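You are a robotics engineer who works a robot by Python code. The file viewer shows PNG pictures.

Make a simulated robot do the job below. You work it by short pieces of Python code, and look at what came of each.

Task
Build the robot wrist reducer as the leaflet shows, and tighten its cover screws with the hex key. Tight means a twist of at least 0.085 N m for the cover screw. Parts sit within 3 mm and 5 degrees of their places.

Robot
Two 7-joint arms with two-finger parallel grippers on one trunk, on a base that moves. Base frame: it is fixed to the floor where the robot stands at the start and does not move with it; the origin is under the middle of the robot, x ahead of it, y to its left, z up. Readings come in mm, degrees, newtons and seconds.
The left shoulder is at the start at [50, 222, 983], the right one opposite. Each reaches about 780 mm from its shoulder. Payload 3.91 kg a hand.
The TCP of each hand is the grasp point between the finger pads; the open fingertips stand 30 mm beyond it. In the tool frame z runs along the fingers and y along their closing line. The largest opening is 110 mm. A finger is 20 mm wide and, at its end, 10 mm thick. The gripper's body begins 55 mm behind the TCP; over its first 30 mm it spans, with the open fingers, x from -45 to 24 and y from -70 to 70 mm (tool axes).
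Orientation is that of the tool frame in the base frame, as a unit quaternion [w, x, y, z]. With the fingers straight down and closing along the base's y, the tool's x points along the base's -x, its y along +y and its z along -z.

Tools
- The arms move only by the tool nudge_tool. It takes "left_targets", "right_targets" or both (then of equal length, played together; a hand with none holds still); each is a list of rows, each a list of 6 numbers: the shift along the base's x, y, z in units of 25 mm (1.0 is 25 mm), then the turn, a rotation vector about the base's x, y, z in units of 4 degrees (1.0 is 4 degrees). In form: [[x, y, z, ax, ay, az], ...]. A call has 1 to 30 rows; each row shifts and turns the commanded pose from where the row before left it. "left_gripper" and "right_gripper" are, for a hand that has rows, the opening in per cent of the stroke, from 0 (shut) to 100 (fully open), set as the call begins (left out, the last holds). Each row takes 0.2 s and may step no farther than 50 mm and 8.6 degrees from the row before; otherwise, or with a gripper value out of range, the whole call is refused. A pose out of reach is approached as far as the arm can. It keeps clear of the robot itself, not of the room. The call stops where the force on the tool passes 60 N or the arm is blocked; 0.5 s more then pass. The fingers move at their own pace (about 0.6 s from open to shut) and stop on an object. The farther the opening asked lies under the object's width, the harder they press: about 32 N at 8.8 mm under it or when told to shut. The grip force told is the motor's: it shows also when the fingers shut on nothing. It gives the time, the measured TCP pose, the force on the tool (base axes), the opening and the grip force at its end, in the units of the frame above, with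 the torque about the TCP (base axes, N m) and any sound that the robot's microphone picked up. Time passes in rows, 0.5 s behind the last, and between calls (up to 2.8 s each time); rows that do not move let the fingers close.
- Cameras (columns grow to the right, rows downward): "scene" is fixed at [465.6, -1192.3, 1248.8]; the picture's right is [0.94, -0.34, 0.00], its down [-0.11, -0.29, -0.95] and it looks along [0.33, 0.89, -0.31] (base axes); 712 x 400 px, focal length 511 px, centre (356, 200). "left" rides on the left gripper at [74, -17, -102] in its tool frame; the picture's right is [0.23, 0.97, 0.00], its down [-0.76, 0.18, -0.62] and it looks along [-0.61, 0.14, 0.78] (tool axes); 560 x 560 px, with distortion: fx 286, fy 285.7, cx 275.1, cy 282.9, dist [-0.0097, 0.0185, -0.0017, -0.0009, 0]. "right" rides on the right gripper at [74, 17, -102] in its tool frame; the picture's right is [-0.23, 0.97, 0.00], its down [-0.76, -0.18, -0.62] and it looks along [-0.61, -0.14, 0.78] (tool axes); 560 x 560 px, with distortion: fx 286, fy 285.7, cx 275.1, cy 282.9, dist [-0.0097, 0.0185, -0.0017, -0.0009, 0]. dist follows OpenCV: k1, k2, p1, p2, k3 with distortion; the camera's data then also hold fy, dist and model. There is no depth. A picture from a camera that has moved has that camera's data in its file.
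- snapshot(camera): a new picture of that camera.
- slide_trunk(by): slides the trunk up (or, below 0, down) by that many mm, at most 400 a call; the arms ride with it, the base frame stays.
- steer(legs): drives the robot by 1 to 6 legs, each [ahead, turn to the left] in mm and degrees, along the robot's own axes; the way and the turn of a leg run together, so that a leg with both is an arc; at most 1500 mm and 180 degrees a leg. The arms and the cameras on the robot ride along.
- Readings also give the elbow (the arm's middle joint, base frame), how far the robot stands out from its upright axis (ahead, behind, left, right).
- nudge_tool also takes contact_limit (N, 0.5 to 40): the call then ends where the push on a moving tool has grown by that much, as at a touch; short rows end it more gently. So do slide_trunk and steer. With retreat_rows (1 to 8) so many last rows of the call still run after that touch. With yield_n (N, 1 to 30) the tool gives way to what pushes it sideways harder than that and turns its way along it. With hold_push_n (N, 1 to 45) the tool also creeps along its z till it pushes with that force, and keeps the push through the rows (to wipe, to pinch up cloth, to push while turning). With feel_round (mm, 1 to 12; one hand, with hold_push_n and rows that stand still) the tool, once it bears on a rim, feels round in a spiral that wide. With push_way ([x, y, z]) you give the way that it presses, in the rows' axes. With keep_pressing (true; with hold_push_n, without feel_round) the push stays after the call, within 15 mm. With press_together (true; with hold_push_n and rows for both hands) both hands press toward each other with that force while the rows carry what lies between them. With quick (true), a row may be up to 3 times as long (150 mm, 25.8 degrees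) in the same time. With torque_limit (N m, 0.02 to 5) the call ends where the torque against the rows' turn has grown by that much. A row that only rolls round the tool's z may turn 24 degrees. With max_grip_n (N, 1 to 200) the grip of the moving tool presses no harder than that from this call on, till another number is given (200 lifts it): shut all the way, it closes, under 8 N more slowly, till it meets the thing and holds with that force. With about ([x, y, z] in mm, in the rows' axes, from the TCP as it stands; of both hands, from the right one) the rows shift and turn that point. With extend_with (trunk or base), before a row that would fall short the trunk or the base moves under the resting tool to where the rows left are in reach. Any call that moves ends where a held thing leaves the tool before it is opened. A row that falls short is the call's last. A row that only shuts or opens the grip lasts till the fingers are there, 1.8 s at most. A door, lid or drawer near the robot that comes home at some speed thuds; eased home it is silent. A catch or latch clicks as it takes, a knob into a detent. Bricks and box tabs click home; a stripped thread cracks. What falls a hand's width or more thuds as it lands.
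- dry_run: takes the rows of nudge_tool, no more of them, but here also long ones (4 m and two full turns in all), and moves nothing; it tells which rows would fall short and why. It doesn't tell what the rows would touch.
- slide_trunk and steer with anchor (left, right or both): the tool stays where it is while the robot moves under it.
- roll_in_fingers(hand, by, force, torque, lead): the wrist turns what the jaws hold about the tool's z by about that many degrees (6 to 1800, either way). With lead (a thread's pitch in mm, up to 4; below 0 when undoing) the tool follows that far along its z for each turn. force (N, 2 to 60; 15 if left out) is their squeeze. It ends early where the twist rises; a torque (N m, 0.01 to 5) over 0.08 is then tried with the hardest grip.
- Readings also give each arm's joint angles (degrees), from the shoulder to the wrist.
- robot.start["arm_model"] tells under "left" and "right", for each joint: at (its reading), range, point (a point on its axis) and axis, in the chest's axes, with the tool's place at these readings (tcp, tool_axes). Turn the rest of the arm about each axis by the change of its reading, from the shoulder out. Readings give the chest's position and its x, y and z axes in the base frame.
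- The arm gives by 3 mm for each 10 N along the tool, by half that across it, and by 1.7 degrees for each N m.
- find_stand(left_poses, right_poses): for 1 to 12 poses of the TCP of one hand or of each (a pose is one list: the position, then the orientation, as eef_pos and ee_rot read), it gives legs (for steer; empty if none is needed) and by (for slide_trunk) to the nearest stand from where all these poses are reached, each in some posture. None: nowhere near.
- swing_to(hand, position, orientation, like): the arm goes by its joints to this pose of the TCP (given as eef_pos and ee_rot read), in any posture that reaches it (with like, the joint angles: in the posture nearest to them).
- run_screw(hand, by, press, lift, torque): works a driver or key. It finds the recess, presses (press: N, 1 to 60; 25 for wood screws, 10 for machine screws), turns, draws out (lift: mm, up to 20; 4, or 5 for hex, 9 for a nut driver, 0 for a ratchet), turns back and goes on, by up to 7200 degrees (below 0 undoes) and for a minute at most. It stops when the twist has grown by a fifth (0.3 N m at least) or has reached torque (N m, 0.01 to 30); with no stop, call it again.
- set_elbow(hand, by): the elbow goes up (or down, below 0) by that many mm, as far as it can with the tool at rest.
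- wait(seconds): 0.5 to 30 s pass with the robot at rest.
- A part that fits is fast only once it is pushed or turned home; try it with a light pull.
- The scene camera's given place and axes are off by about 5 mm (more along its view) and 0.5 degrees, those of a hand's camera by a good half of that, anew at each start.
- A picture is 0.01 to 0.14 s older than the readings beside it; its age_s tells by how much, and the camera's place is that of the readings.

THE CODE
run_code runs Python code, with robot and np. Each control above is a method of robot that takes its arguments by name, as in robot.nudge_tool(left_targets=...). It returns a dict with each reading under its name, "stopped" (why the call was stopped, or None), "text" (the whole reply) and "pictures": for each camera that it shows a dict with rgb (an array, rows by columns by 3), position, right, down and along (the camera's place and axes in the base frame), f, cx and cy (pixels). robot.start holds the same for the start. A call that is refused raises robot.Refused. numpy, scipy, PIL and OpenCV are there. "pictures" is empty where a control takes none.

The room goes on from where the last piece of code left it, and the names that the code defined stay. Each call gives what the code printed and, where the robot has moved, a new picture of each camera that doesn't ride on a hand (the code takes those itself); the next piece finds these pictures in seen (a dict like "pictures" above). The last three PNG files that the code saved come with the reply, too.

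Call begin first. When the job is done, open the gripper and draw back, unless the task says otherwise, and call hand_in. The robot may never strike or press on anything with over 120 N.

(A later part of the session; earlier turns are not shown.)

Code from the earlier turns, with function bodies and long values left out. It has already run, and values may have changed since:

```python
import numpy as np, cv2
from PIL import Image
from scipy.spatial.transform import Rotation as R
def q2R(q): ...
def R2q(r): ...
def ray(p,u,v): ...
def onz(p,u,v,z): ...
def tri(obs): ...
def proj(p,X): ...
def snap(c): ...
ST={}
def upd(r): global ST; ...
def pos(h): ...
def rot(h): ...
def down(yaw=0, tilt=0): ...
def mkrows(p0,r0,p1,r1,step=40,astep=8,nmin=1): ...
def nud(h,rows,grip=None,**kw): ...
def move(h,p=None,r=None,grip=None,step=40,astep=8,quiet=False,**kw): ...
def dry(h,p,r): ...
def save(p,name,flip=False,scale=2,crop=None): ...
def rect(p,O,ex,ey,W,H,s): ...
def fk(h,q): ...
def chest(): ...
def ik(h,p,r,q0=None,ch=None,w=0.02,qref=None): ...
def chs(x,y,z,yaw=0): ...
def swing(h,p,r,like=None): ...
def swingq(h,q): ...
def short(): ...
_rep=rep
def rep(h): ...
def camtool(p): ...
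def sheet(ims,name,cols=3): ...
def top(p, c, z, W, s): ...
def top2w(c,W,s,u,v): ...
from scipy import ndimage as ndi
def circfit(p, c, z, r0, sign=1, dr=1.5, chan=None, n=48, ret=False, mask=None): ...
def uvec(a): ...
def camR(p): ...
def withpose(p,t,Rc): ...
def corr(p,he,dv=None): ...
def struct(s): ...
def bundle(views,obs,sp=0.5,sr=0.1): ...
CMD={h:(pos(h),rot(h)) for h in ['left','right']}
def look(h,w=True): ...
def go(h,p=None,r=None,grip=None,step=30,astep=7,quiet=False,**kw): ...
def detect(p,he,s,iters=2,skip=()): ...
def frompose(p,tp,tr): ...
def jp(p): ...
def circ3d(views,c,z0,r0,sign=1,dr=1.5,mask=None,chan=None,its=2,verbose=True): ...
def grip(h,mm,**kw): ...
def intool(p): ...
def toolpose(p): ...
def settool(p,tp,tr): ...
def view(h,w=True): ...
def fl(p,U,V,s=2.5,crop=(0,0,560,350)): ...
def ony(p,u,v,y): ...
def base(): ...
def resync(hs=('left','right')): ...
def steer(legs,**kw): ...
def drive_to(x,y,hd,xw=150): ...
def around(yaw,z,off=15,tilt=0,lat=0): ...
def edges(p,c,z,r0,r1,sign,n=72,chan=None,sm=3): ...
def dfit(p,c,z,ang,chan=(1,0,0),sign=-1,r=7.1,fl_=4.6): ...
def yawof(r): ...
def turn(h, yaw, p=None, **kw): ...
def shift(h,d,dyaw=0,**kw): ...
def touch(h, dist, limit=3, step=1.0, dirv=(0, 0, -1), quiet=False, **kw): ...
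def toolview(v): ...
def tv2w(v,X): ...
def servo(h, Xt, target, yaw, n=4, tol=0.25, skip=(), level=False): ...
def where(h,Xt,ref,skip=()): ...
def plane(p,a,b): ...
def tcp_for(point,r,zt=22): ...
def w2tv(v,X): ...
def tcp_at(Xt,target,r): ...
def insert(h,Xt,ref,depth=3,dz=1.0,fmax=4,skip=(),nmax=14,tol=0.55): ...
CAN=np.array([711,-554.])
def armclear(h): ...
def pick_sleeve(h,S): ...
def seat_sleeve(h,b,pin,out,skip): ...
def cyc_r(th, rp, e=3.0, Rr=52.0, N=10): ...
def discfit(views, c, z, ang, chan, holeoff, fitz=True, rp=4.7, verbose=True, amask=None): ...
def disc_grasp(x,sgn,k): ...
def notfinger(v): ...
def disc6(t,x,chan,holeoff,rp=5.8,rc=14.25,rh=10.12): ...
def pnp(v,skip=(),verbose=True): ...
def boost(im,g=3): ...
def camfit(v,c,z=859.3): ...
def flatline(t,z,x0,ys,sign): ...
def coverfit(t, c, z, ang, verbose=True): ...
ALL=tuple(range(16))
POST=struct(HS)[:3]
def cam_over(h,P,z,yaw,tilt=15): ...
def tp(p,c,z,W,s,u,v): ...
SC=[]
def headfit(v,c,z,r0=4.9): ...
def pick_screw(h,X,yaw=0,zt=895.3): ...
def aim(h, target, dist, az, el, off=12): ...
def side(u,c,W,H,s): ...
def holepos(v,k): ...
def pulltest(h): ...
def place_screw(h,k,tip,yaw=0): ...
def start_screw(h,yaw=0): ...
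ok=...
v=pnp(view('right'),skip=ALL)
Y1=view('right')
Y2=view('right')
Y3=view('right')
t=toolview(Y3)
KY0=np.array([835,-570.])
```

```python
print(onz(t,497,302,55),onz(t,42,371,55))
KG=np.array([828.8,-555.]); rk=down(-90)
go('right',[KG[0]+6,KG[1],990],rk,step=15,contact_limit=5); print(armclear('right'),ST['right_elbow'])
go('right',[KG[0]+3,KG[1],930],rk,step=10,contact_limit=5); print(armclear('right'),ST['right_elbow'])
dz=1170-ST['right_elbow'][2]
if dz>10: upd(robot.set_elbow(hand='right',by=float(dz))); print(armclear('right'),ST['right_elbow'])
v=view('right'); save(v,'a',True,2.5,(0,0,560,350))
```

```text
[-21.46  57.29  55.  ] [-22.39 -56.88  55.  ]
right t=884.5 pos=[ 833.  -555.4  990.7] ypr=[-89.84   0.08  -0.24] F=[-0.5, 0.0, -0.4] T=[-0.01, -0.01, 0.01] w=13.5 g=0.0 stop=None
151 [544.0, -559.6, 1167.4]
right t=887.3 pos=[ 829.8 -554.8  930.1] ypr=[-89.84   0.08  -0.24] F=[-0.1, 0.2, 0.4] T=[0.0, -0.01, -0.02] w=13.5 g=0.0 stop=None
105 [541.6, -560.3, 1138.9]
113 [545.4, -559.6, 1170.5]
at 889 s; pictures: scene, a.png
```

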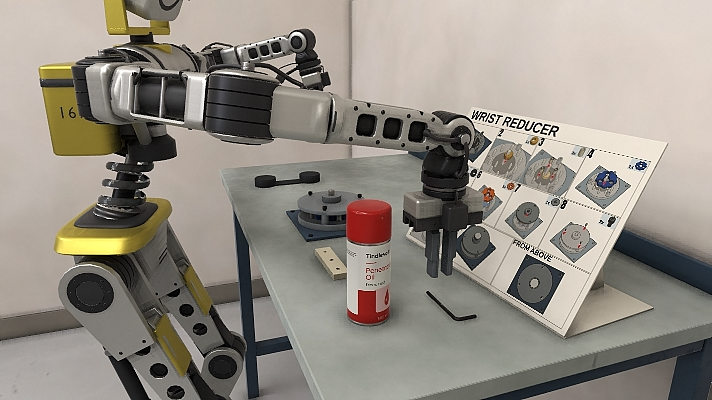

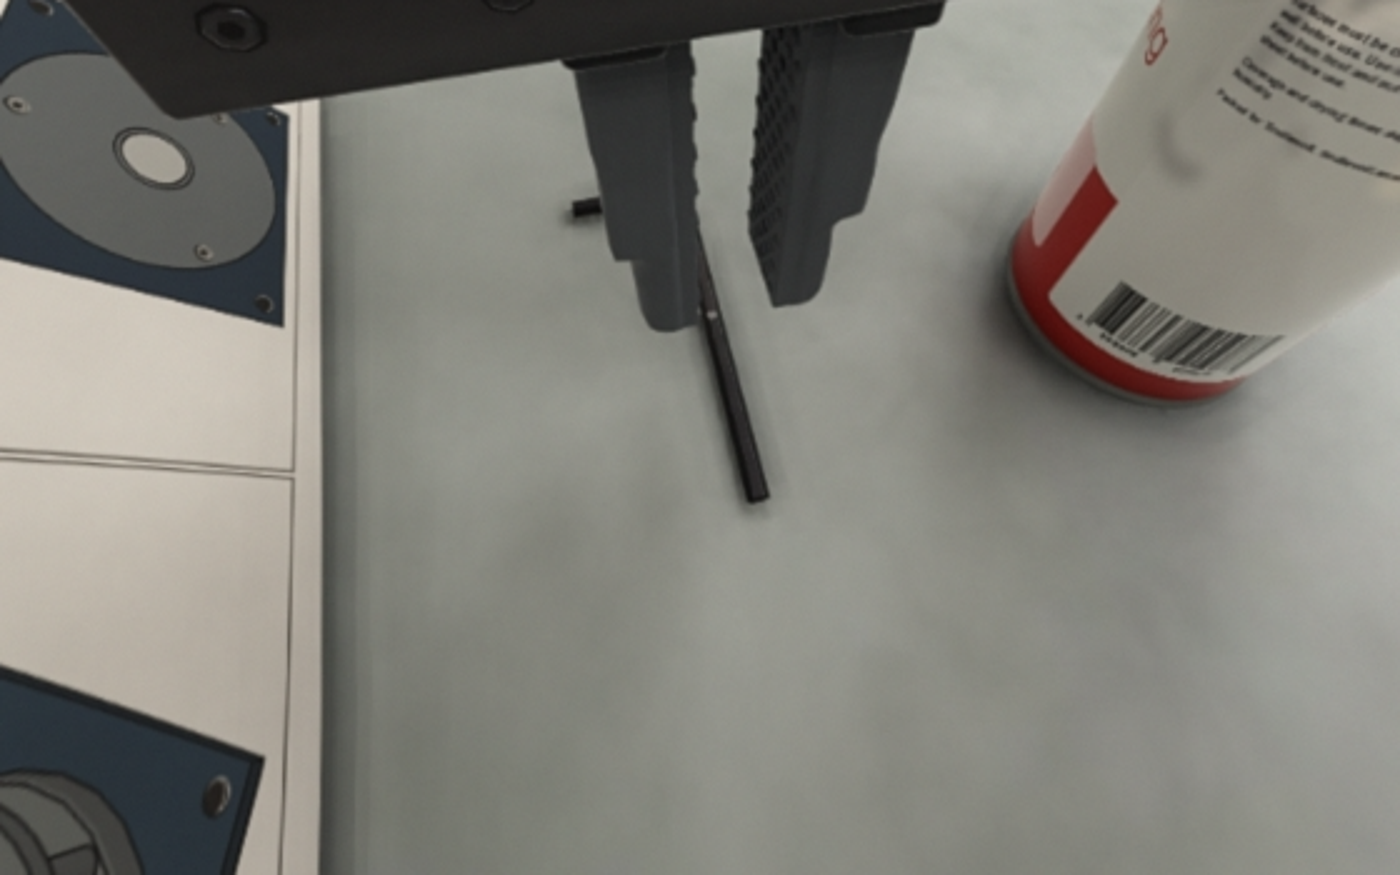

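```python
def keyx(v,z=853):
    g=v['rgb'].astype(np.float32).mean(2); xs=np.arange(820,838,0.1); out=[]
    for y in [-528,-532,-536]:
        uv=proj(v,np.c_[xs,np.full(len(xs),y),np.full(len(xs),z)]); val=ndi.map_coordinates(g,[uv[:,1],uv[:,0]],order=1)
        m=val<(val.min()+np.percentile(val,70))/2; out.append(xs[m].mean())
    return np.mean(out)
go('right',[KG[0]+2,KG[1],892],rk,step=8,contact_limit=5); print(armclear('right'),ST['right_elbow'])
for i in range(2):
    v=view('right'); kx=keyx(v); print(kx,v['TP'],yawof(v['TR'])); shift('right',[(kx-v['TP'][0])*.9,0,-3],(-90-yawof(v['TR']))*(i==0),quiet=True)
print(touch('right',9,2.5,0.6)); v=view('right'); print(keyx(v),v['TP'],armclear('right'))
KPOSE=(v['TP'].copy(),v['TR'])
nud('right',[[0]*6]*5,grip=0,max_grip_n=200); rep('right')
v=view('right'); save(v,'a',True,4,(120,60,440,330))
```

```text
right t=890.8 pos=[ 827.4 -555.2  891.8] ypr=[-89.84   0.08  -0.24] F=[-1.0, 0.8, 0.4] T=[0.02, 0.02, 0.01] w=13.5 g=0.0 stop=None
81 [549.6, -556.2, 1153.6]
829.1833333333356 [ 827.77 -556.17  892.05] -89.83687299858387
829.0333333333355 [ 829.06 -555.35  890.19] -89.73796357215261
right t=895.9 pos=[ 829.  -555.9  880.7] ypr=[-89.84   0.08  -0.24] F=[-0.6, 0.7, 0.2] T=[-0.01, 0.04, -0.02] w=13.5 g=0.0 stop=stopped in row 12 (right hand): the force on the tool changed by as much as was asked; the commanded pose now lies on the row's line, as far along as the tool got
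True
829.1000000000022 [ 829.93 -555.57  880.45] 71
right t=897.8 pos=[ 829.  -555.8  880.8] ypr=[-89.84   0.08  -0.24] F=[0.8, -0.3, 0.2] T=[-0.01, -0.05, -0.03] w=4.6 g=31.7 stop=None
at 898 s; pictures: scene, a.png
```

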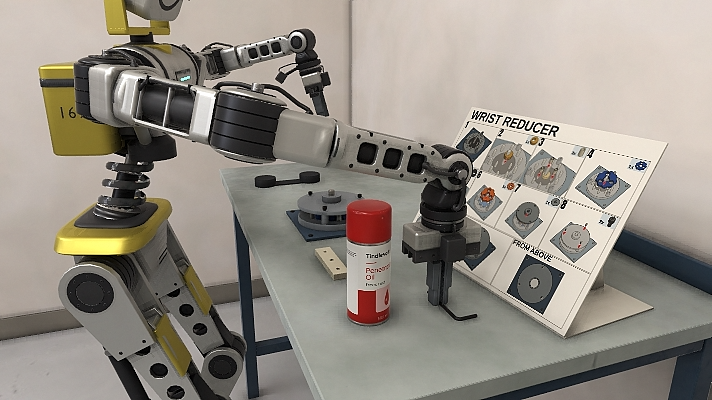

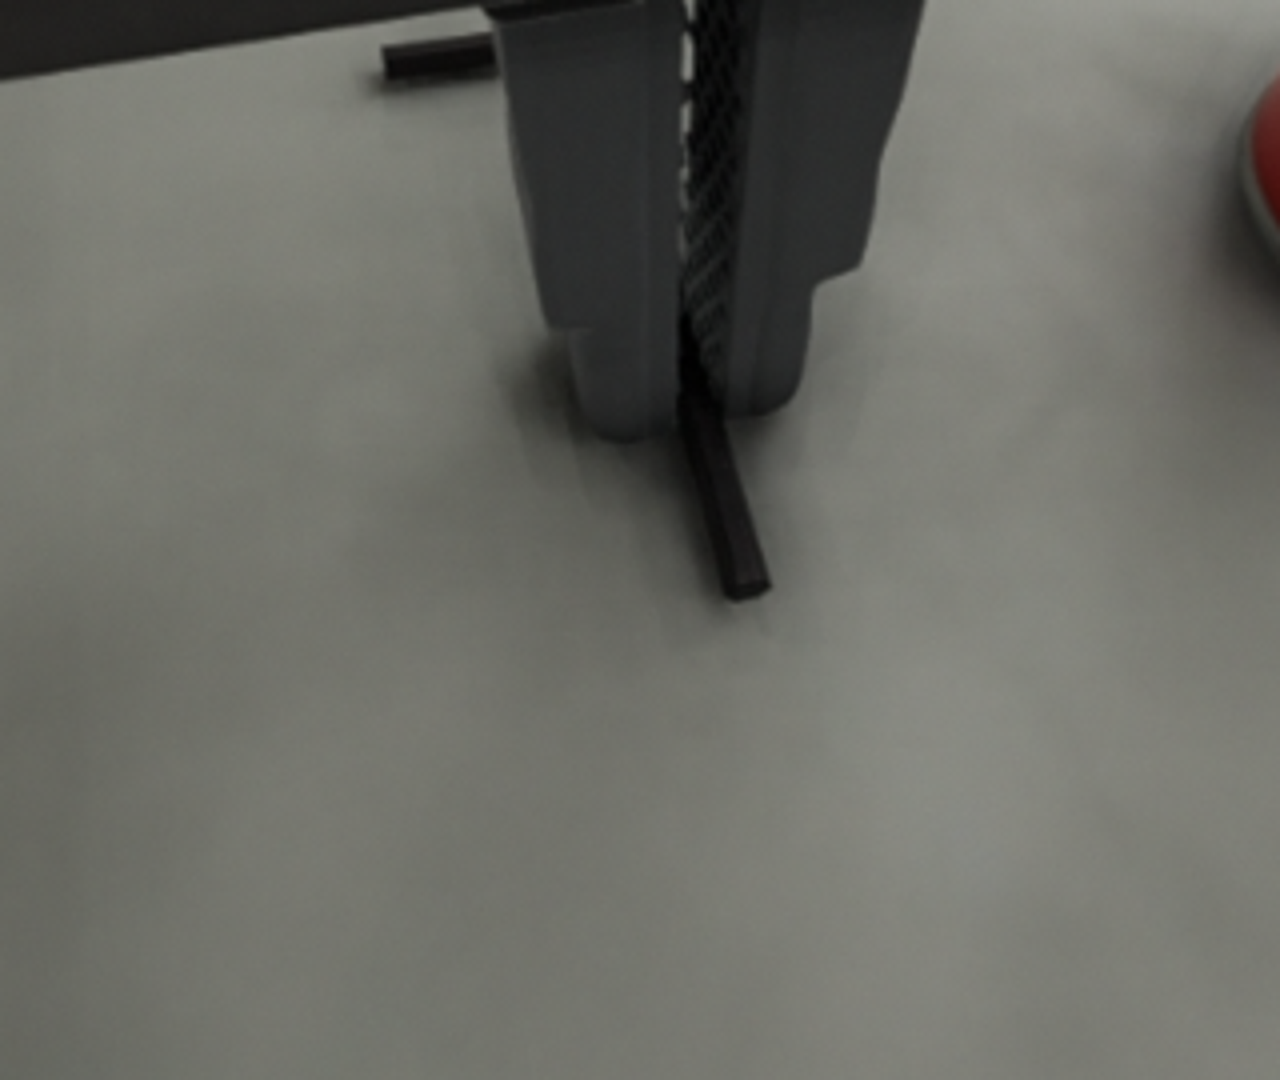

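```python
go('right',[KG[0]+3,KG[1],920],rk,step=8); v=view('right'); save(v,'a',True,4,(120,60,440,330))
go('right',[KG[0]+10,KG[1],1090],rk,step=15); print(armclear('right'))
go('right',[830,-330,1090],down(-45)); go('right',[840,-120,1050],down(45,-15))
rH=down(90,-60); pH=np.array([840,20,1000.])
def leftgrip(pr,rr,bend=(-61.2,0,27.7),zk=5):
    M=rr.as_matrix(); Rl=R.from_matrix(np.stack([-M[:,1],-M[:,2],M[:,0]],1)); return pr+rr.apply(bend)-Rl.apply([0,0,zk]),Rl
pl,rl=leftgrip(pH,rH); print(pl,rl.as_matrix())
print(ik('right',pH,rH,q0=ST['right_joint angles'],qref=ST['right_joint angles'])); q=np.array(ST['left_joint angles']); q[6]=-100
print(ik('left',pl,rl,q0=q,qref=q),ik('left',pl-rl.apply([0,0,70]),rl,q0=q,qref=q))
print(dry('right',pH,rH))
```

```text
right t=899.7 pos=[ 828.9 -555.5  920.2] ypr=[-89.84   0.08  -0.24] F=[1.1, 0.3, 0.7] T=[0.0, 0.01, 0.03] w=4.6 g=32.2 stop=None
right t=903.0 pos=[ 836.  -555.5 1088.5] ypr=[-89.84   0.08  -0.24] F=[0.0, 0.6, 1.0] T=[0.0, 0.03, 0.01] w=4.6 g=32.5 stop=None
227
right t=905.2 pos=[ 828.1 -328.5 1089.3] ypr=[-45.03   0.15   0.06] F=[0.0, -0.7, 1.0] T=[0.04, 0.01, 0.01] w=4.6 g=32.0 stop=None
right t=908.2 pos=[ 837.8 -119.8 1050.1] ypr=[ 45.35 -15.1   -0.21] F=[-0.1, -0.4, -0.3] T=[0.0, 0.05, 0.01] w=4.6 g=31.8 stop=None
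[ 840.     77.09 1043.48] [[ 1.   -0.   -0.  ]
 [-0.   -0.87 -0.5 ]
 [-0.    0.5  -0.87]]
(array([ 66.66,  -1.75, -72.61,  70.94, 103.92, -52.83, -50.05]), 0.0016971576143532206, array([ 649.28, -359.21, 1063.79]), 21.254762822008484)
(array([  71.38,   78.91,  -62.91,  113.72,  109.94,  -76.68, -131.56]), 8.94968573791899e-05, array([ 638.83,  373.8 , 1160.61]), 30.27894756863425) (array([  77.9 ,   81.3 ,  -58.47,  109.32,  116.19,  -87.56, -133.37]), 8.533008736638366e-05, array([ 628.98,  379.54, 1173.07]), 27.436222010211992)
every row is in reach
at 908 s; pictures: scene, a.png
```

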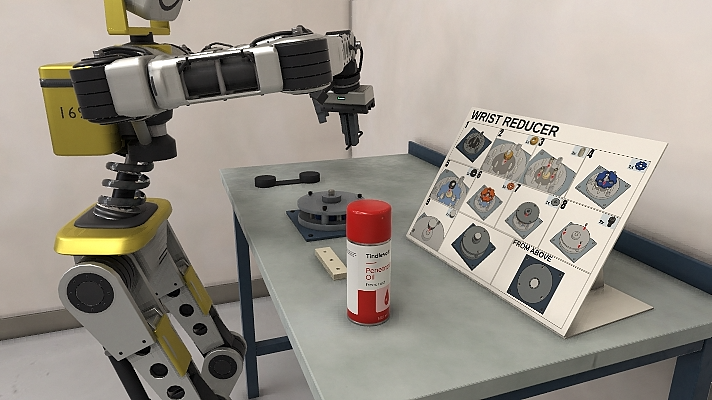

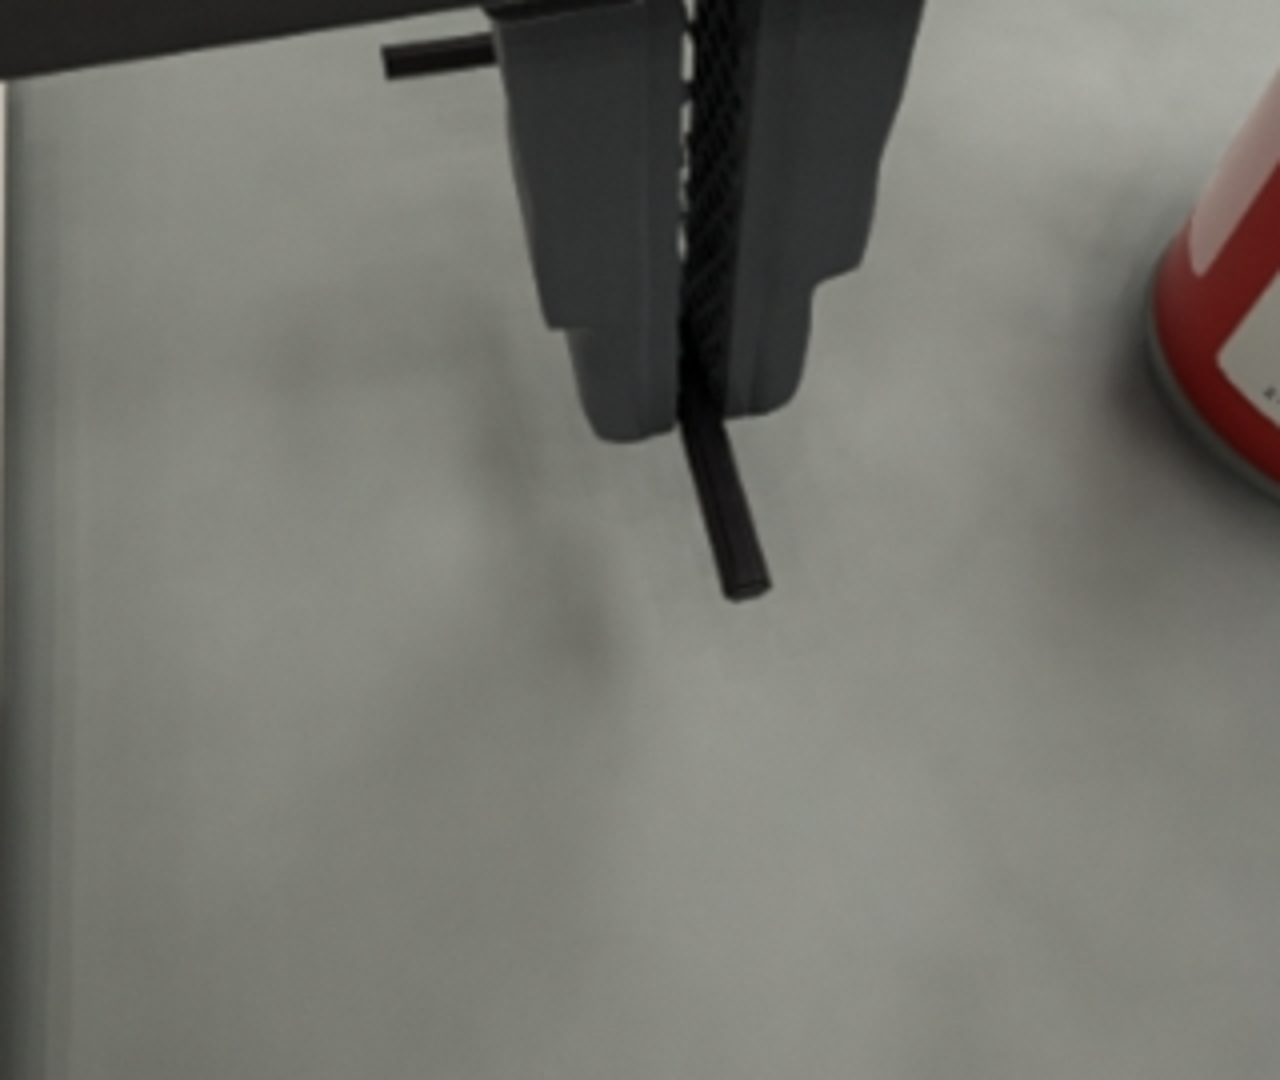

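```python
go('left',[850,200,1120],down(-100,-15),grip=30); go('left',pl-rl.apply([0,0,130]),rl); print(ST['left_joint angles'])
go('right',pH,rH,step=20,astep=5); print(ST['right_elbow'],ST['right_joint angles'])
go('left',pl-rl.apply([0,0,50]),rl,step=12)
vr=view('right'); vl=view('left')
KM=np.array([[31.3,0,27.7],[-61.2,0,27.7],[-61.2,33,27.7]])
def overlay(v,P,crop,s=4,g=1.5):
    im=boost(cv2.resize(v['rgb'][crop[1]:crop[3],crop[0]:crop[2]],None,fx=s,fy=s,interpolation=cv2.INTER_CUBIC),g).copy()
    for u,w in proj(v,P): cv2.circle(im,(int(round((u-crop[0]+.5)*s-.5)),int(round((w-crop[1]+.5)*s-.5))),2,(255,0,0),-1)
    return im
KW=vr['TP']+vr['TR'].apply(KM)
sheet([overlay(vl,KW,(170,100,370,330)),overlay(vr,KW,(190,100,390,330))],'a',2)
print(vl['TR'].inv().apply(KW-vl['TP']))
```

```text
left t=911.1 pos=[ 850.1  197.8 1121.1] ypr=[-100.27  -15.06    0.29] F=[-0.3, 0.0, -0.4] T=[0.02, -0.02, -0.03] w=33.1 g=0.0 stop=None
left t=914.5 pos=[ 840.3  143.2 1155.6] ypr=[-179.94    0.22   30.02] F=[0.2, 0.1, 0.0] T=[0.01, 0.03, 0.03] w=33.1 g=0.2 stop=None
[76.2, 80.3, -46.7, 103.3, 118.1, -98.8, -133.7]
right t=917.5 pos=[ 838.5   20.9 1001.5] ypr=[ 89.8  -60.16   0.02] F=[-0.4, -0.2, 0.9] T=[-0.04, 0.01, -0.01] w=4.6 g=32.0 stop=None
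[650.6, -358.6, 1062.4] [65.7, -2.0, -71.9, 71.1, 102.7, -53.0, -49.9]
left t=919.3 pos=[ 839.7  103.1 1086.4] ypr=[-179.94    0.22   29.91] F=[0.3, -0.5, 0.9] T=[0.03, -0.01, -0.02] w=33.1 g=0.1 stop=None
[[ -1.6    1.77 148.11]
 [ -1.01   1.82  55.61]
 [-34.01   1.79  55.4 ]]
at 920 s; pictures: scene, a.png
```

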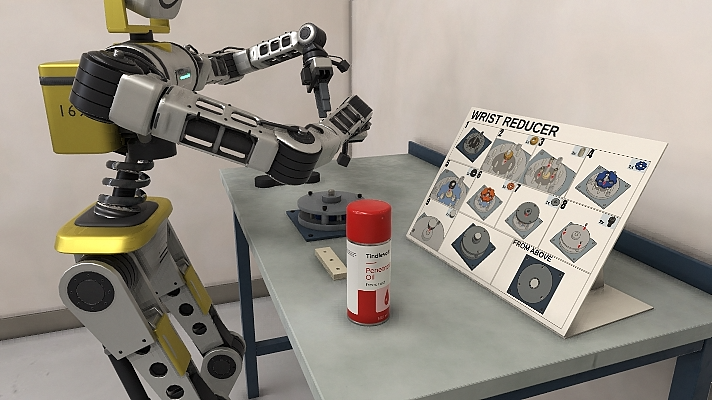

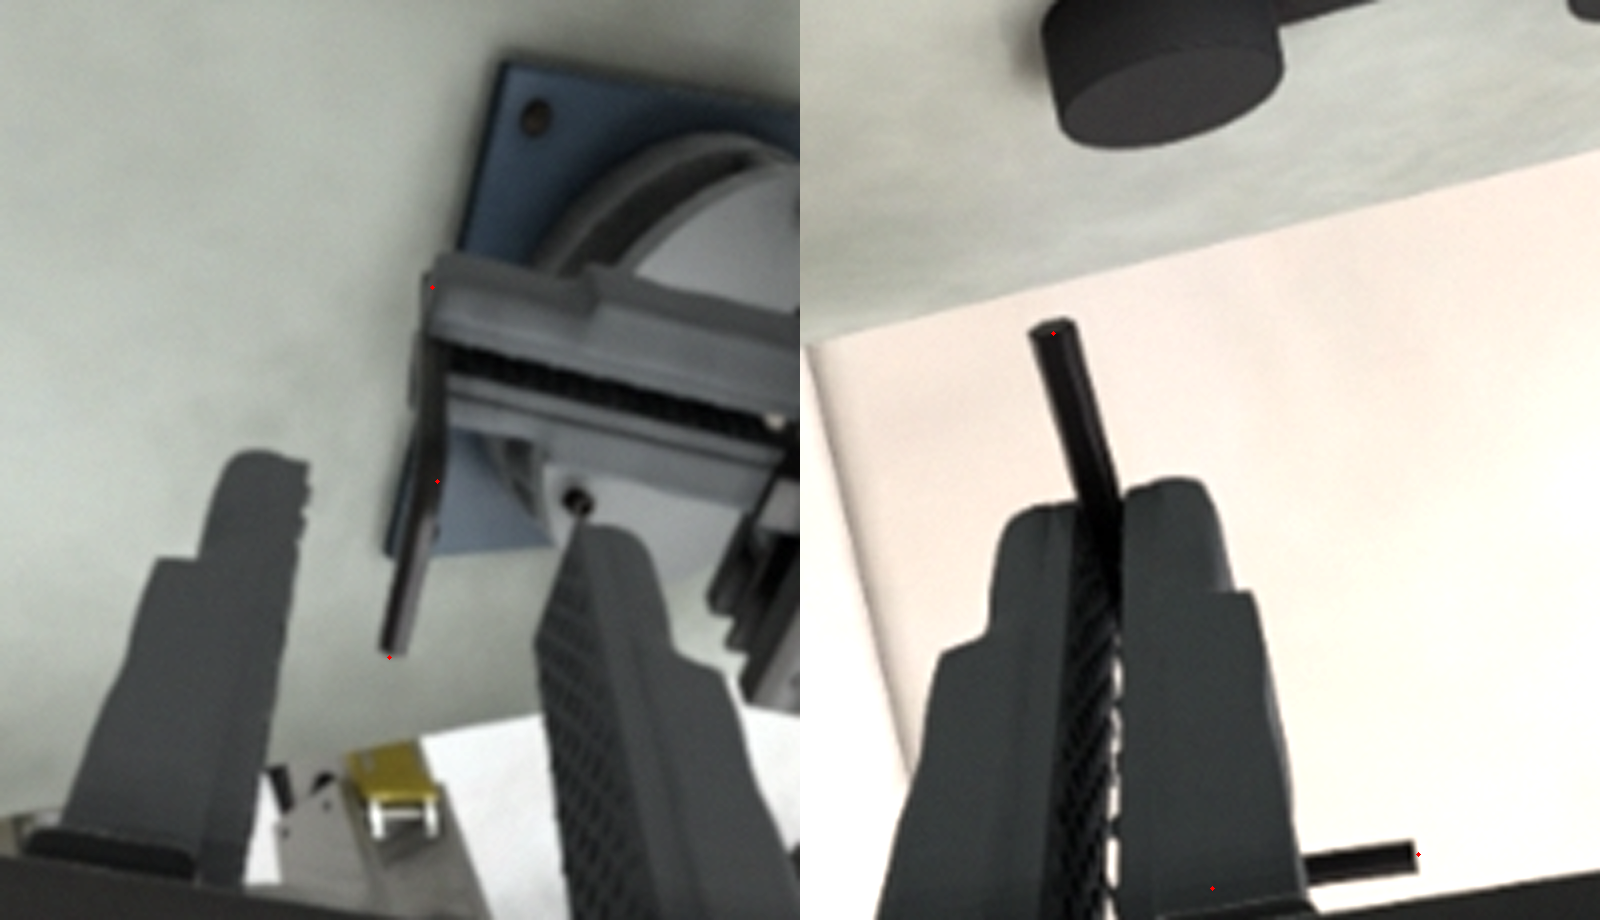

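```python
def keyerr():
    vr=view('right'); vl=view('left',w=False); KW=vr['TP']+vr['TR'].apply(KM); L=vl['TR'].inv().apply(KW-vl['TP'])
    pt,rt=leftgrip(vr['TP'],vr['TR']); return vr,vl,KW,L,pt-vl['TP'],rt*vl['TR'].inv()
for i,back in enumerate([20,0,0,0]):
    vr,vl,KW,L,dp,dr=keyerr(); print(L.ravel(),dr.as_rotvec(degrees=True))
    if i>=2 and np.linalg.norm(dp)<0.7: break
    p0,r0=CMD['left']; go('left',p0+dp*(1 if i<2 else .7)-rl.apply([0,0,back]),dr*r0 if i<2 else r0,step=6,quiet=True)
vr,vl,KW,L,dp,dr=keyerr(); print(L.ravel(),dr.as_rotvec(degrees=True))
sheet([overlay(vl,KW,(170,100,370,330)),overlay(vr,KW,(190,100,390,330))],'a',2)
```

```text
[ -1.59   1.81 148.03  -1.01   1.86  55.53 -34.01   1.83  55.33] [ 0.03  0.28 -0.23]
[  1.19   0.78 116.78   1.02   0.55  24.28 -31.98   0.36  24.34] [-0.15 -0.25 -0.22]
[ -1.39  -1.79  98.75  -1.21  -1.77   6.25 -34.2   -1.54   6.18] [0.02 0.3  0.29]
[  0.12   0.49  97.05   0.23   0.48   4.55 -32.77   0.69   4.51] [-0.    0.24  0.28]
[ -1.07   0.57  95.82  -0.91   0.5    3.32 -33.91   0.71   3.26] [-0.04  0.27  0.28]
at 926 s; pictures: scene, a.png
```

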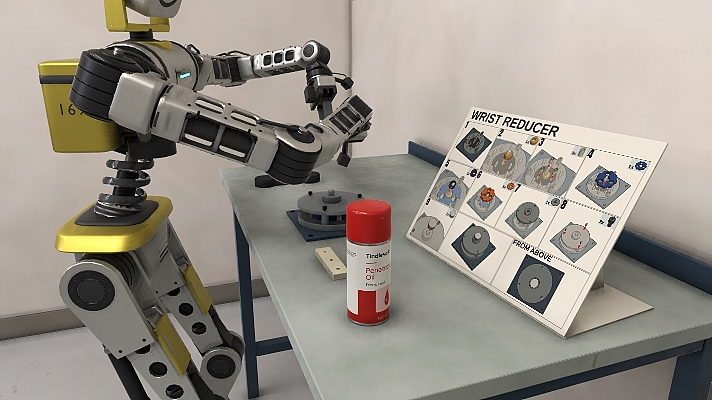

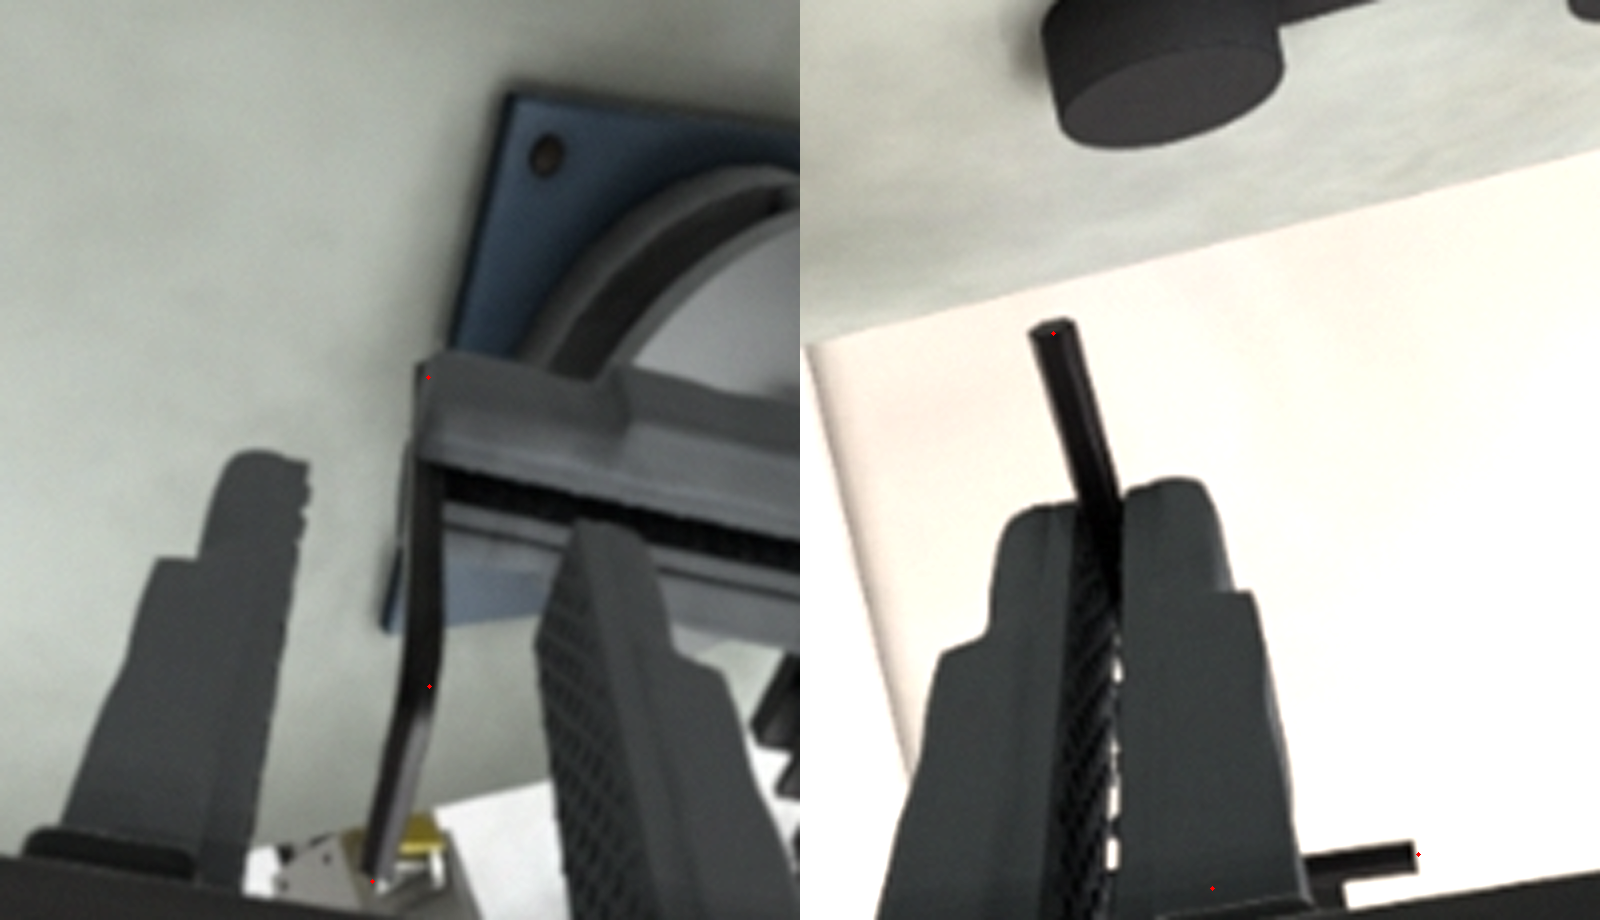

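```python
nud('left',[[0]*6]*2,grip=9); nud('left',[[0]*6]*5,grip=0,max_grip_n=200); rep('left'); _rep('right')
HAND=(CMD['left'],CMD['right'])
if ST['left_grip_width']>2.5:
    grip('right',20); 
    go('right',pH-rH.apply([0,0,45]),rH,step=8); _rep('left')
vr=view('right'); vl=view('left')
KL=np.array([[0,0,96.],[0,0,3.5],[-33,0,3.5]]); KW=vl['TP']+vl['TR'].apply(KL)
sheet([overlay(vl,KW,(170,100,370,330)),overlay(vr,KW,(190,100,390,330))],'a',2)
```

```text
left t=928.5 pos=[ 841.2   76.2 1042.9] ypr=[179.67   0.09  30.13] F=[0.1, -0.3, -0.4] T=[0.06, 0.02, 0.01] w=4.8 g=31.8 stop=None
right t=928.5 pos=[ 838.3   20.6 1001.6] ypr=[ 89.88 -59.87  -0.12] F=[0.1, -0.2, 0.0] T=[-0.1, -0.02, -0.01] w=4.6 g=32.1 stop=None
right t=931.2 pos=[ 838.8  -19.3 1023.4] ypr=[ 89.88 -59.87  -0.12] F=[0.7, -0.1, -0.7] T=[0.01, -0.03, 0.03] w=19.3 g=0.1 stop=None
left t=931.2 pos=[ 841.2   76.2 1042.8] ypr=[179.64  -0.02  30.27] F=[-0.3, -0.3, 0.2] T=[0.02, 0.0, 0.01] w=4.8 g=32.1 stop=None
at 932 s; pictures: scene, a.png
```

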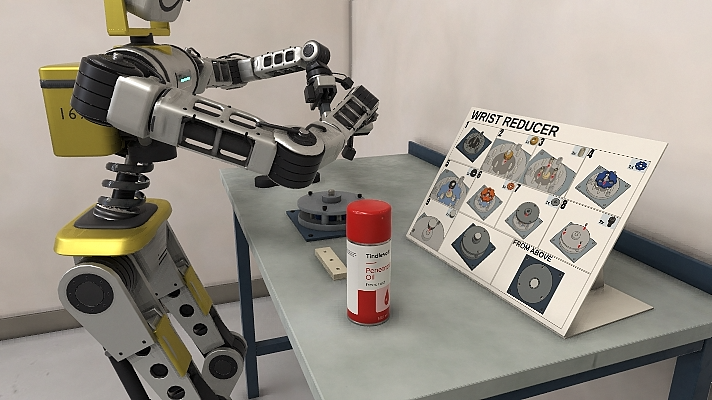

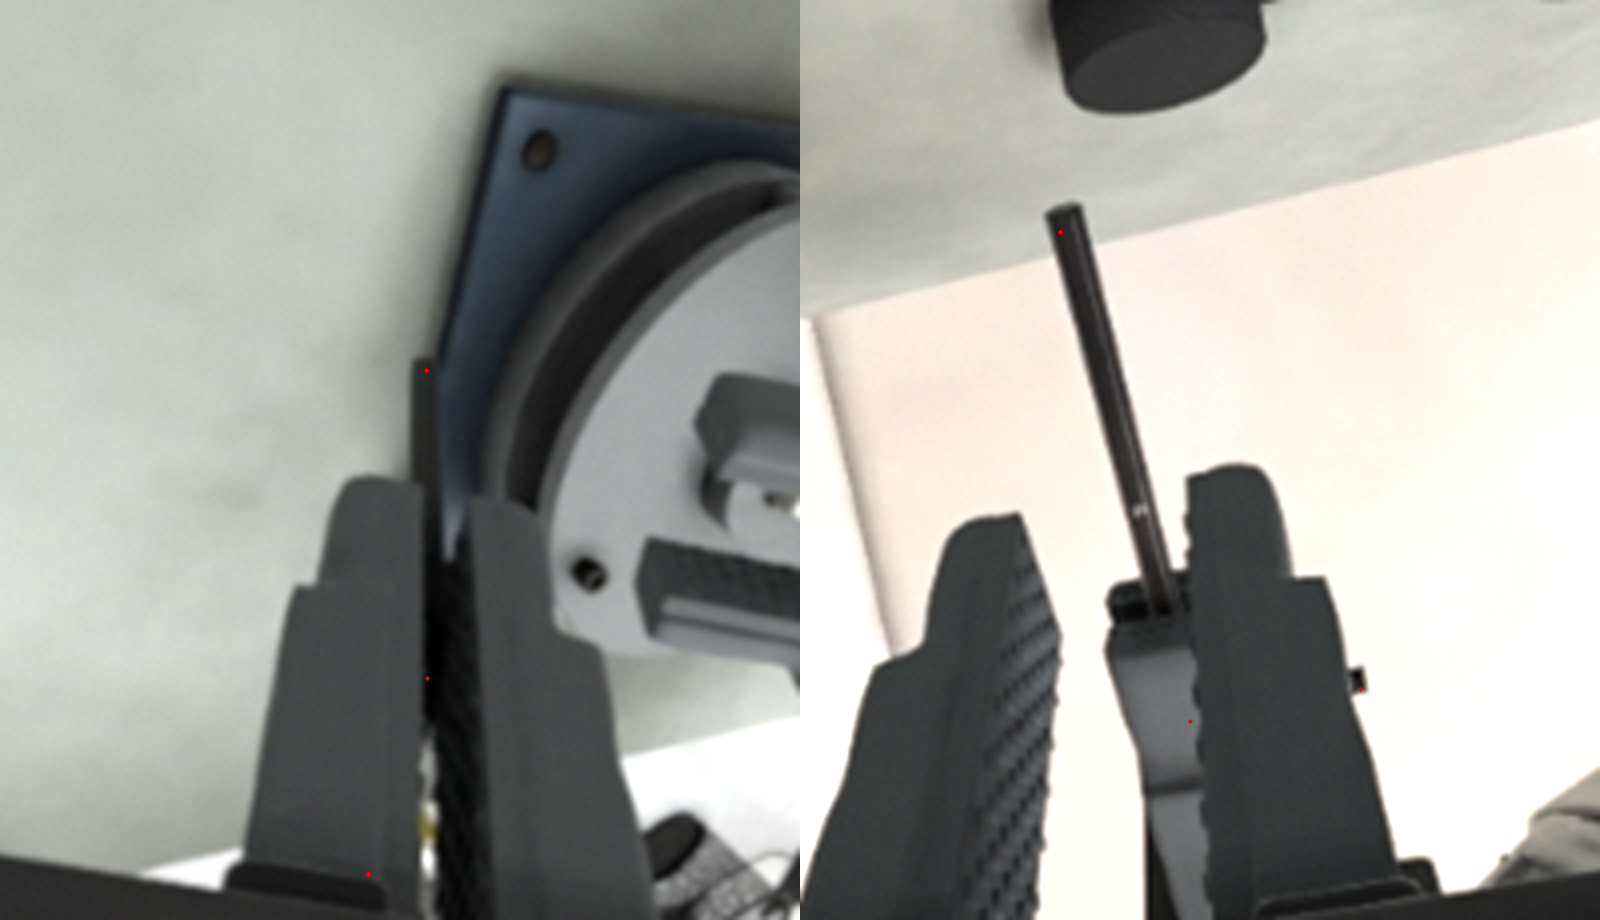

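```python
def ov(v,U,V,crop,s=4): return (v,(U+.5)/s-.5+crop[0],(V+.5)/s-.5+crop[1])
X,e=tri([ov(vr,264,212,(190,100)),ov(vl,424,365,(170,100))]); print(vl['TR'].inv().apply(X-vl['TP']),e)
o,d=ray(*ov(vr,264,212,(190,100))); o=vl['TR'].inv().apply(o-vl['TP']); d=vl['TR'].inv().apply(d); print(o-d*o[1]/d[1])
o,d=ray(*ov(vr,360,600,(190,100))); o=vl['TR'].inv().apply(o-vl['TP']); d=vl['TR'].inv().apply(d); print(o-d*o[1]/d[1])
go('right',[820,-150,1080],down(60,-30)); go('right',[740,-370,1130],down(0,-10),grip=100); print(ST['right_elbow'],armclear('right'))
go('left',[830,40,1060],down(-120)); go('left',[800,-40,1040],down(-40))
vl=view('left'); t=toolview(vl)
Image.fromarray(overlay(t,[[0,0,-99],[0,0,-60],[0,0,-30]],(220,150,330,260),8)).save('a.png')
```

```text
[-0.72 -0.39 98.57] [0.59, 0.59]
[-1.32  0.   98.46]
[-0.34  0.   31.75]
right t=934.0 pos=[ 817.6 -150.3 1080.4] ypr=[ 60.2  -30.    -0.25] F=[-0.5, 0.8, -0.7] T=[0.01, -0.04, 0.0] w=19.3 g=0.1 stop=None
right t=936.3 pos=[ 736.4 -369.2 1130.6] ypr=[  0.24 -10.33  -0.14] F=[-0.6, 0.2, -0.5] T=[0.02, 0.0, 0.0] w=110.0 g=0.1 stop=None
[514.7, -574.2, 1230.7] 260
left t=938.8 pos=[ 830.3   41.5 1058.7] ypr=[-120.15    0.35    0.07] F=[0.4, -0.1, 0.3] T=[0.01, 0.01, -0.04] w=4.8 g=32.1 stop=None
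left t=941.5 pos=[ 799.6  -38.5 1038.9] ypr=[-39.88  -0.11   0.04] F=[0.3, 0.0, 0.0] T=[0.0, 0.0, 0.0] w=4.8 g=32.2 stop=None
at 942 s; pictures: scene, a.png
```

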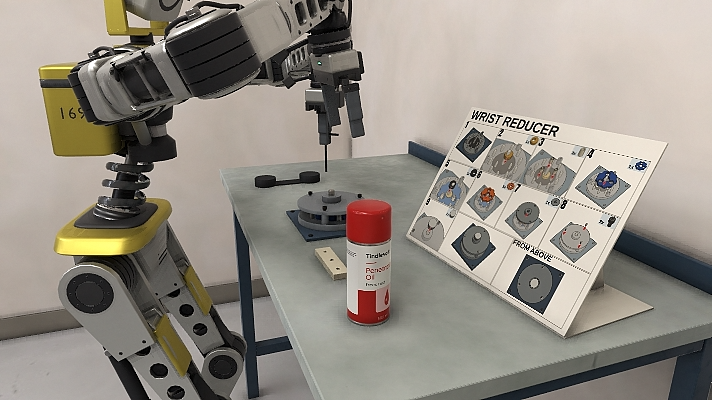

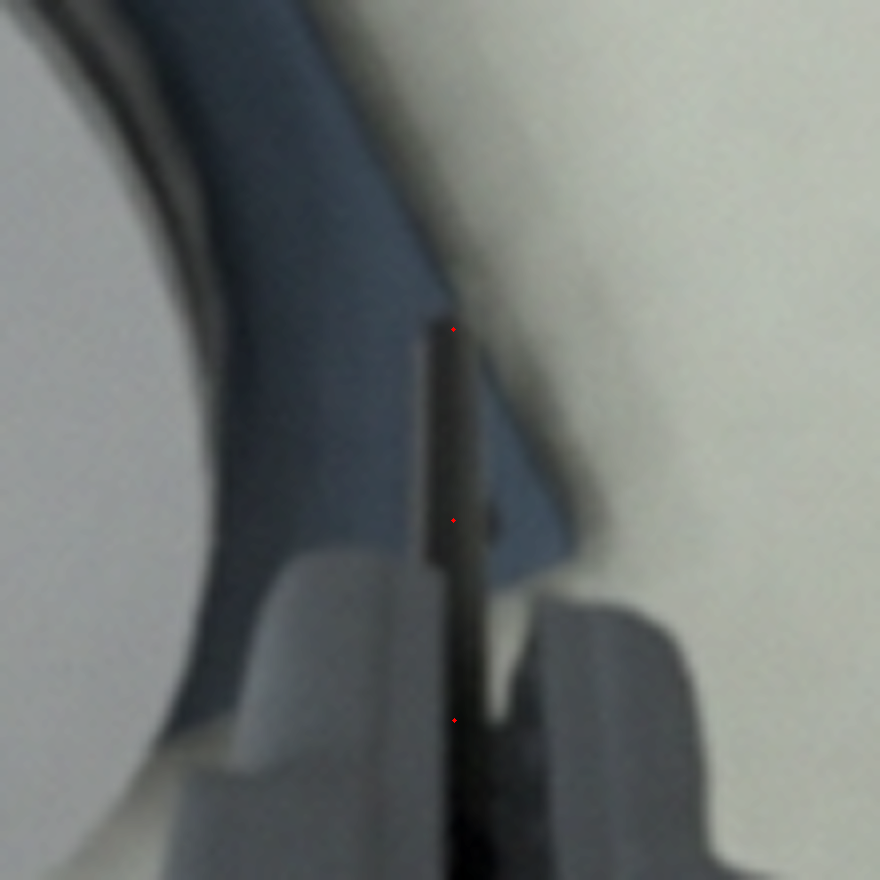

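```python
go('right',[700,-490,1170],down(-10,-15)); print(ST['right_elbow'],armclear('right'))
ktip=np.array([1.0,-0.2,-98.5]); VS=[]
for p,yw in [([790,-140,1045],-20),([781,-150,1045],-90),([770,-150,1045],-160)]:
    go('left',p,down(yw),quiet=True); VS.append(pnp(view('left'),skip=ALL))
def headz(views,k):
    best=None
    for z in np.arange(906.5,914,0.25):
        fs=[headfit(p,POST[k],z,4.75) for p in views]; fs=[f for f in fs if f is not None and abs(f[1]-4.75)<0.5]
        if len(fs)<2: continue
        d=np.mean([np.linalg.norm(f[0]-POST[k,:2]) for f in fs])
        if best is None or d<best[0]: best=(round(d,2),z,len(fs))
    return best
print([headz(VS,k) for k in range(3)])
r2=down(-70); go('left',tcp_at(ktip,[*POST[1,:2],935],r2),r2)
v=servo('left',ktip,[*POST[1,:2],916],-70,n=3,tol=0.5,skip=ALL); print(ST['left_joint angles'],ST['left_elbow'])
save(v,'a',True,4,(120,60,440,330))
```

```text
right t=943.6 pos=[ 697.6 -487.2 1171.6] ypr=[ -9.94 -15.11  -0.07] F=[-0.7, -0.8, 0.4] T=[0.0, -0.01, 0.01] w=110.0 g=0.0 stop=None
[424.9, -606.5, 1218.6] 300
pnp n 3 d [-0.04  0.08  0.39  0.02  0.   -0.01] rms 0.1
pnp n 2 d [ 0.38 -0.25  0.31 -0.03 -0.04 -0.02] rms 0.09
pnp n 2 d [-0.48 -0.12  0.31 -0.02  0.04 -0.05] rms 0.11
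[(np.float64(0.38), np.float64(910.0), 3), (np.float64(0.4), np.float64(909.75), 3), (np.float64(0.66), np.float64(908.5), 3)]
left t=954.6 pos=[ 746.7  -90.  1031.5] ypr=[-69.8   -0.25   0.04] F=[-0.4, -0.4, -0.3] T=[-0.02, -0.01, -0.04] w=4.8 g=31.4 stop=None
  err [ -0.39   1.43 -17.98] 0.02 tilt [ 0.18 -0.16]
  err [-0.4  -0.5  -0.93] 0.05 tilt [ 0.08 -0.18]
  err [-1.27 -0.06 -0.08] 0.05 tilt [ 0.15 -0.13]
  err [0.   0.5  0.11] 0.04 tilt [ 0.09 -0.18]
[88.1, 35.4, -82.6, 120.7, 91.7, -96.1, 30.4] [779.0, 198.1, 1172.7]
at 958 s; pictures: scene, a.png
```

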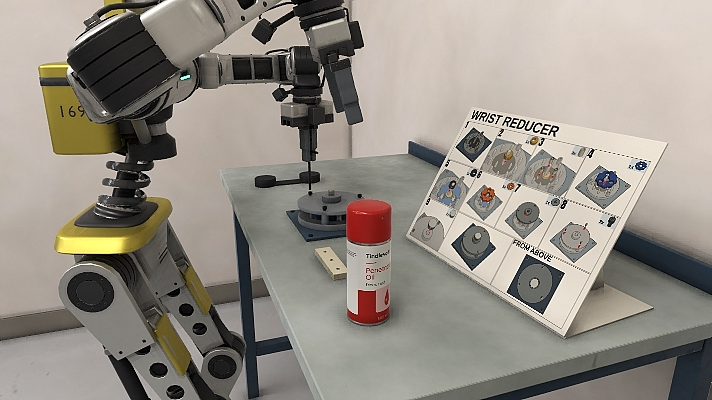

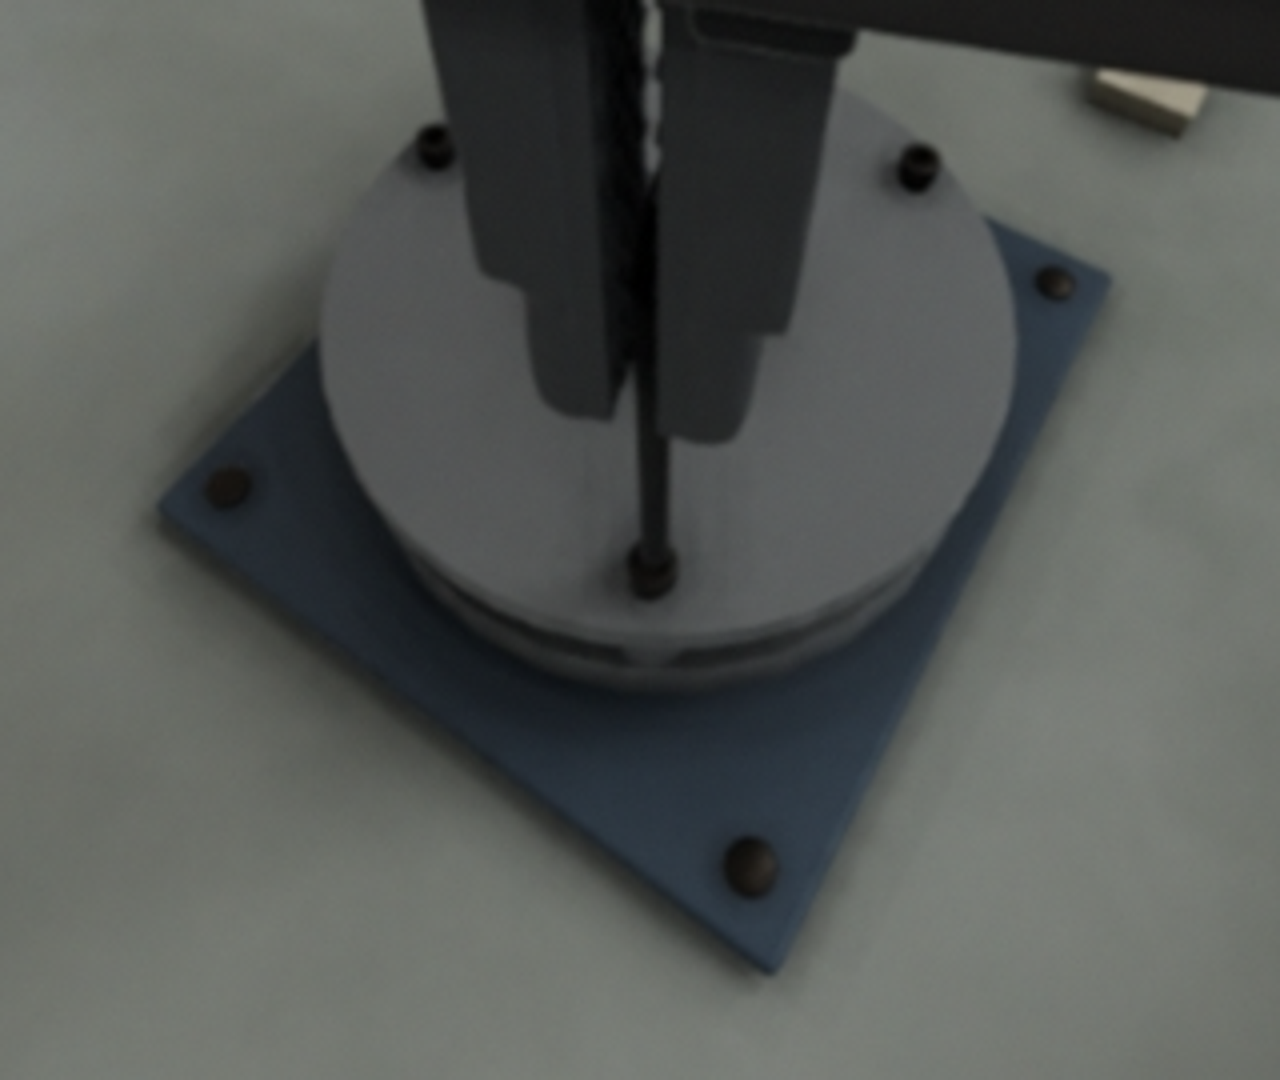

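```python
r=upd(robot.run_screw(hand='left',by=1500,press=10,lift=5,torque=0.14)); print(r['text']); resync(['left'])
v=pnp(view('left'),skip=ALL); print(tv2w(v,ktip)-np.r_[POST[1,:2],908.2],yawof(v['TR']),v['TR'].apply([0,0,57.3]))
save(v,'a',True,4,(120,60,440,330))
```

```text
clock: 1019.0
left_eef_pos: [747.6, -87.7, 1009.5]
left_ee_rot: [0.002, 0.901, -0.433, 0.001]
left_force: [0.5, -0.9, -0.3]
left_ft_torque: [0.01, -0.01, -0.01]
left_grip_width: 4.8
left_grasp_force: 31.5
left_joint angles: [82.2, 34.7, -76.9, 120.5, 88.9, -100.4, -131.1]
left_elbow: [778.3, 193.0, 1146.5]
right_eef_pos: [697.7, -487.1, 1171.9]
right_ee_rot: [0.131, 0.086, 0.988, -0.012]
right_force: [0.2, 0.5, -0.4]
right_ft_torque: [-0.01, 0.04, -0.02]
right_grip_width: 110.0
right_grasp_force: 0.0
right_joint angles: [108.6, 67.6, -76.0, 111.1, 98.7, -104.8, 40.0]
right_elbow: [426.3, -606.4, 1225.3]
trunk travel left (down, up): [-421.0, 61.0]
robot x, y, heading: [385.9, -86.2, -15.2]
stands out: [444.0, 293.0, 439.0, 556.0]
chest position: [386.9, -88.4, 1176.2]
chest axes: [[0.9653, -0.261, 0.0], [0.261, 0.9653, 0.0], [0.0, 0.0, 1.0]]
turned: 313.0
pnp n 3 d [-0.01  0.07  0.51 -0.   -0.01 -0.1 ] rms 0.14
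[-0.64  0.97  4.24] 128.62136487215398 [ -0.14  -0.35 -57.3 ]
at 1019 s; pictures: scene, a.png
```

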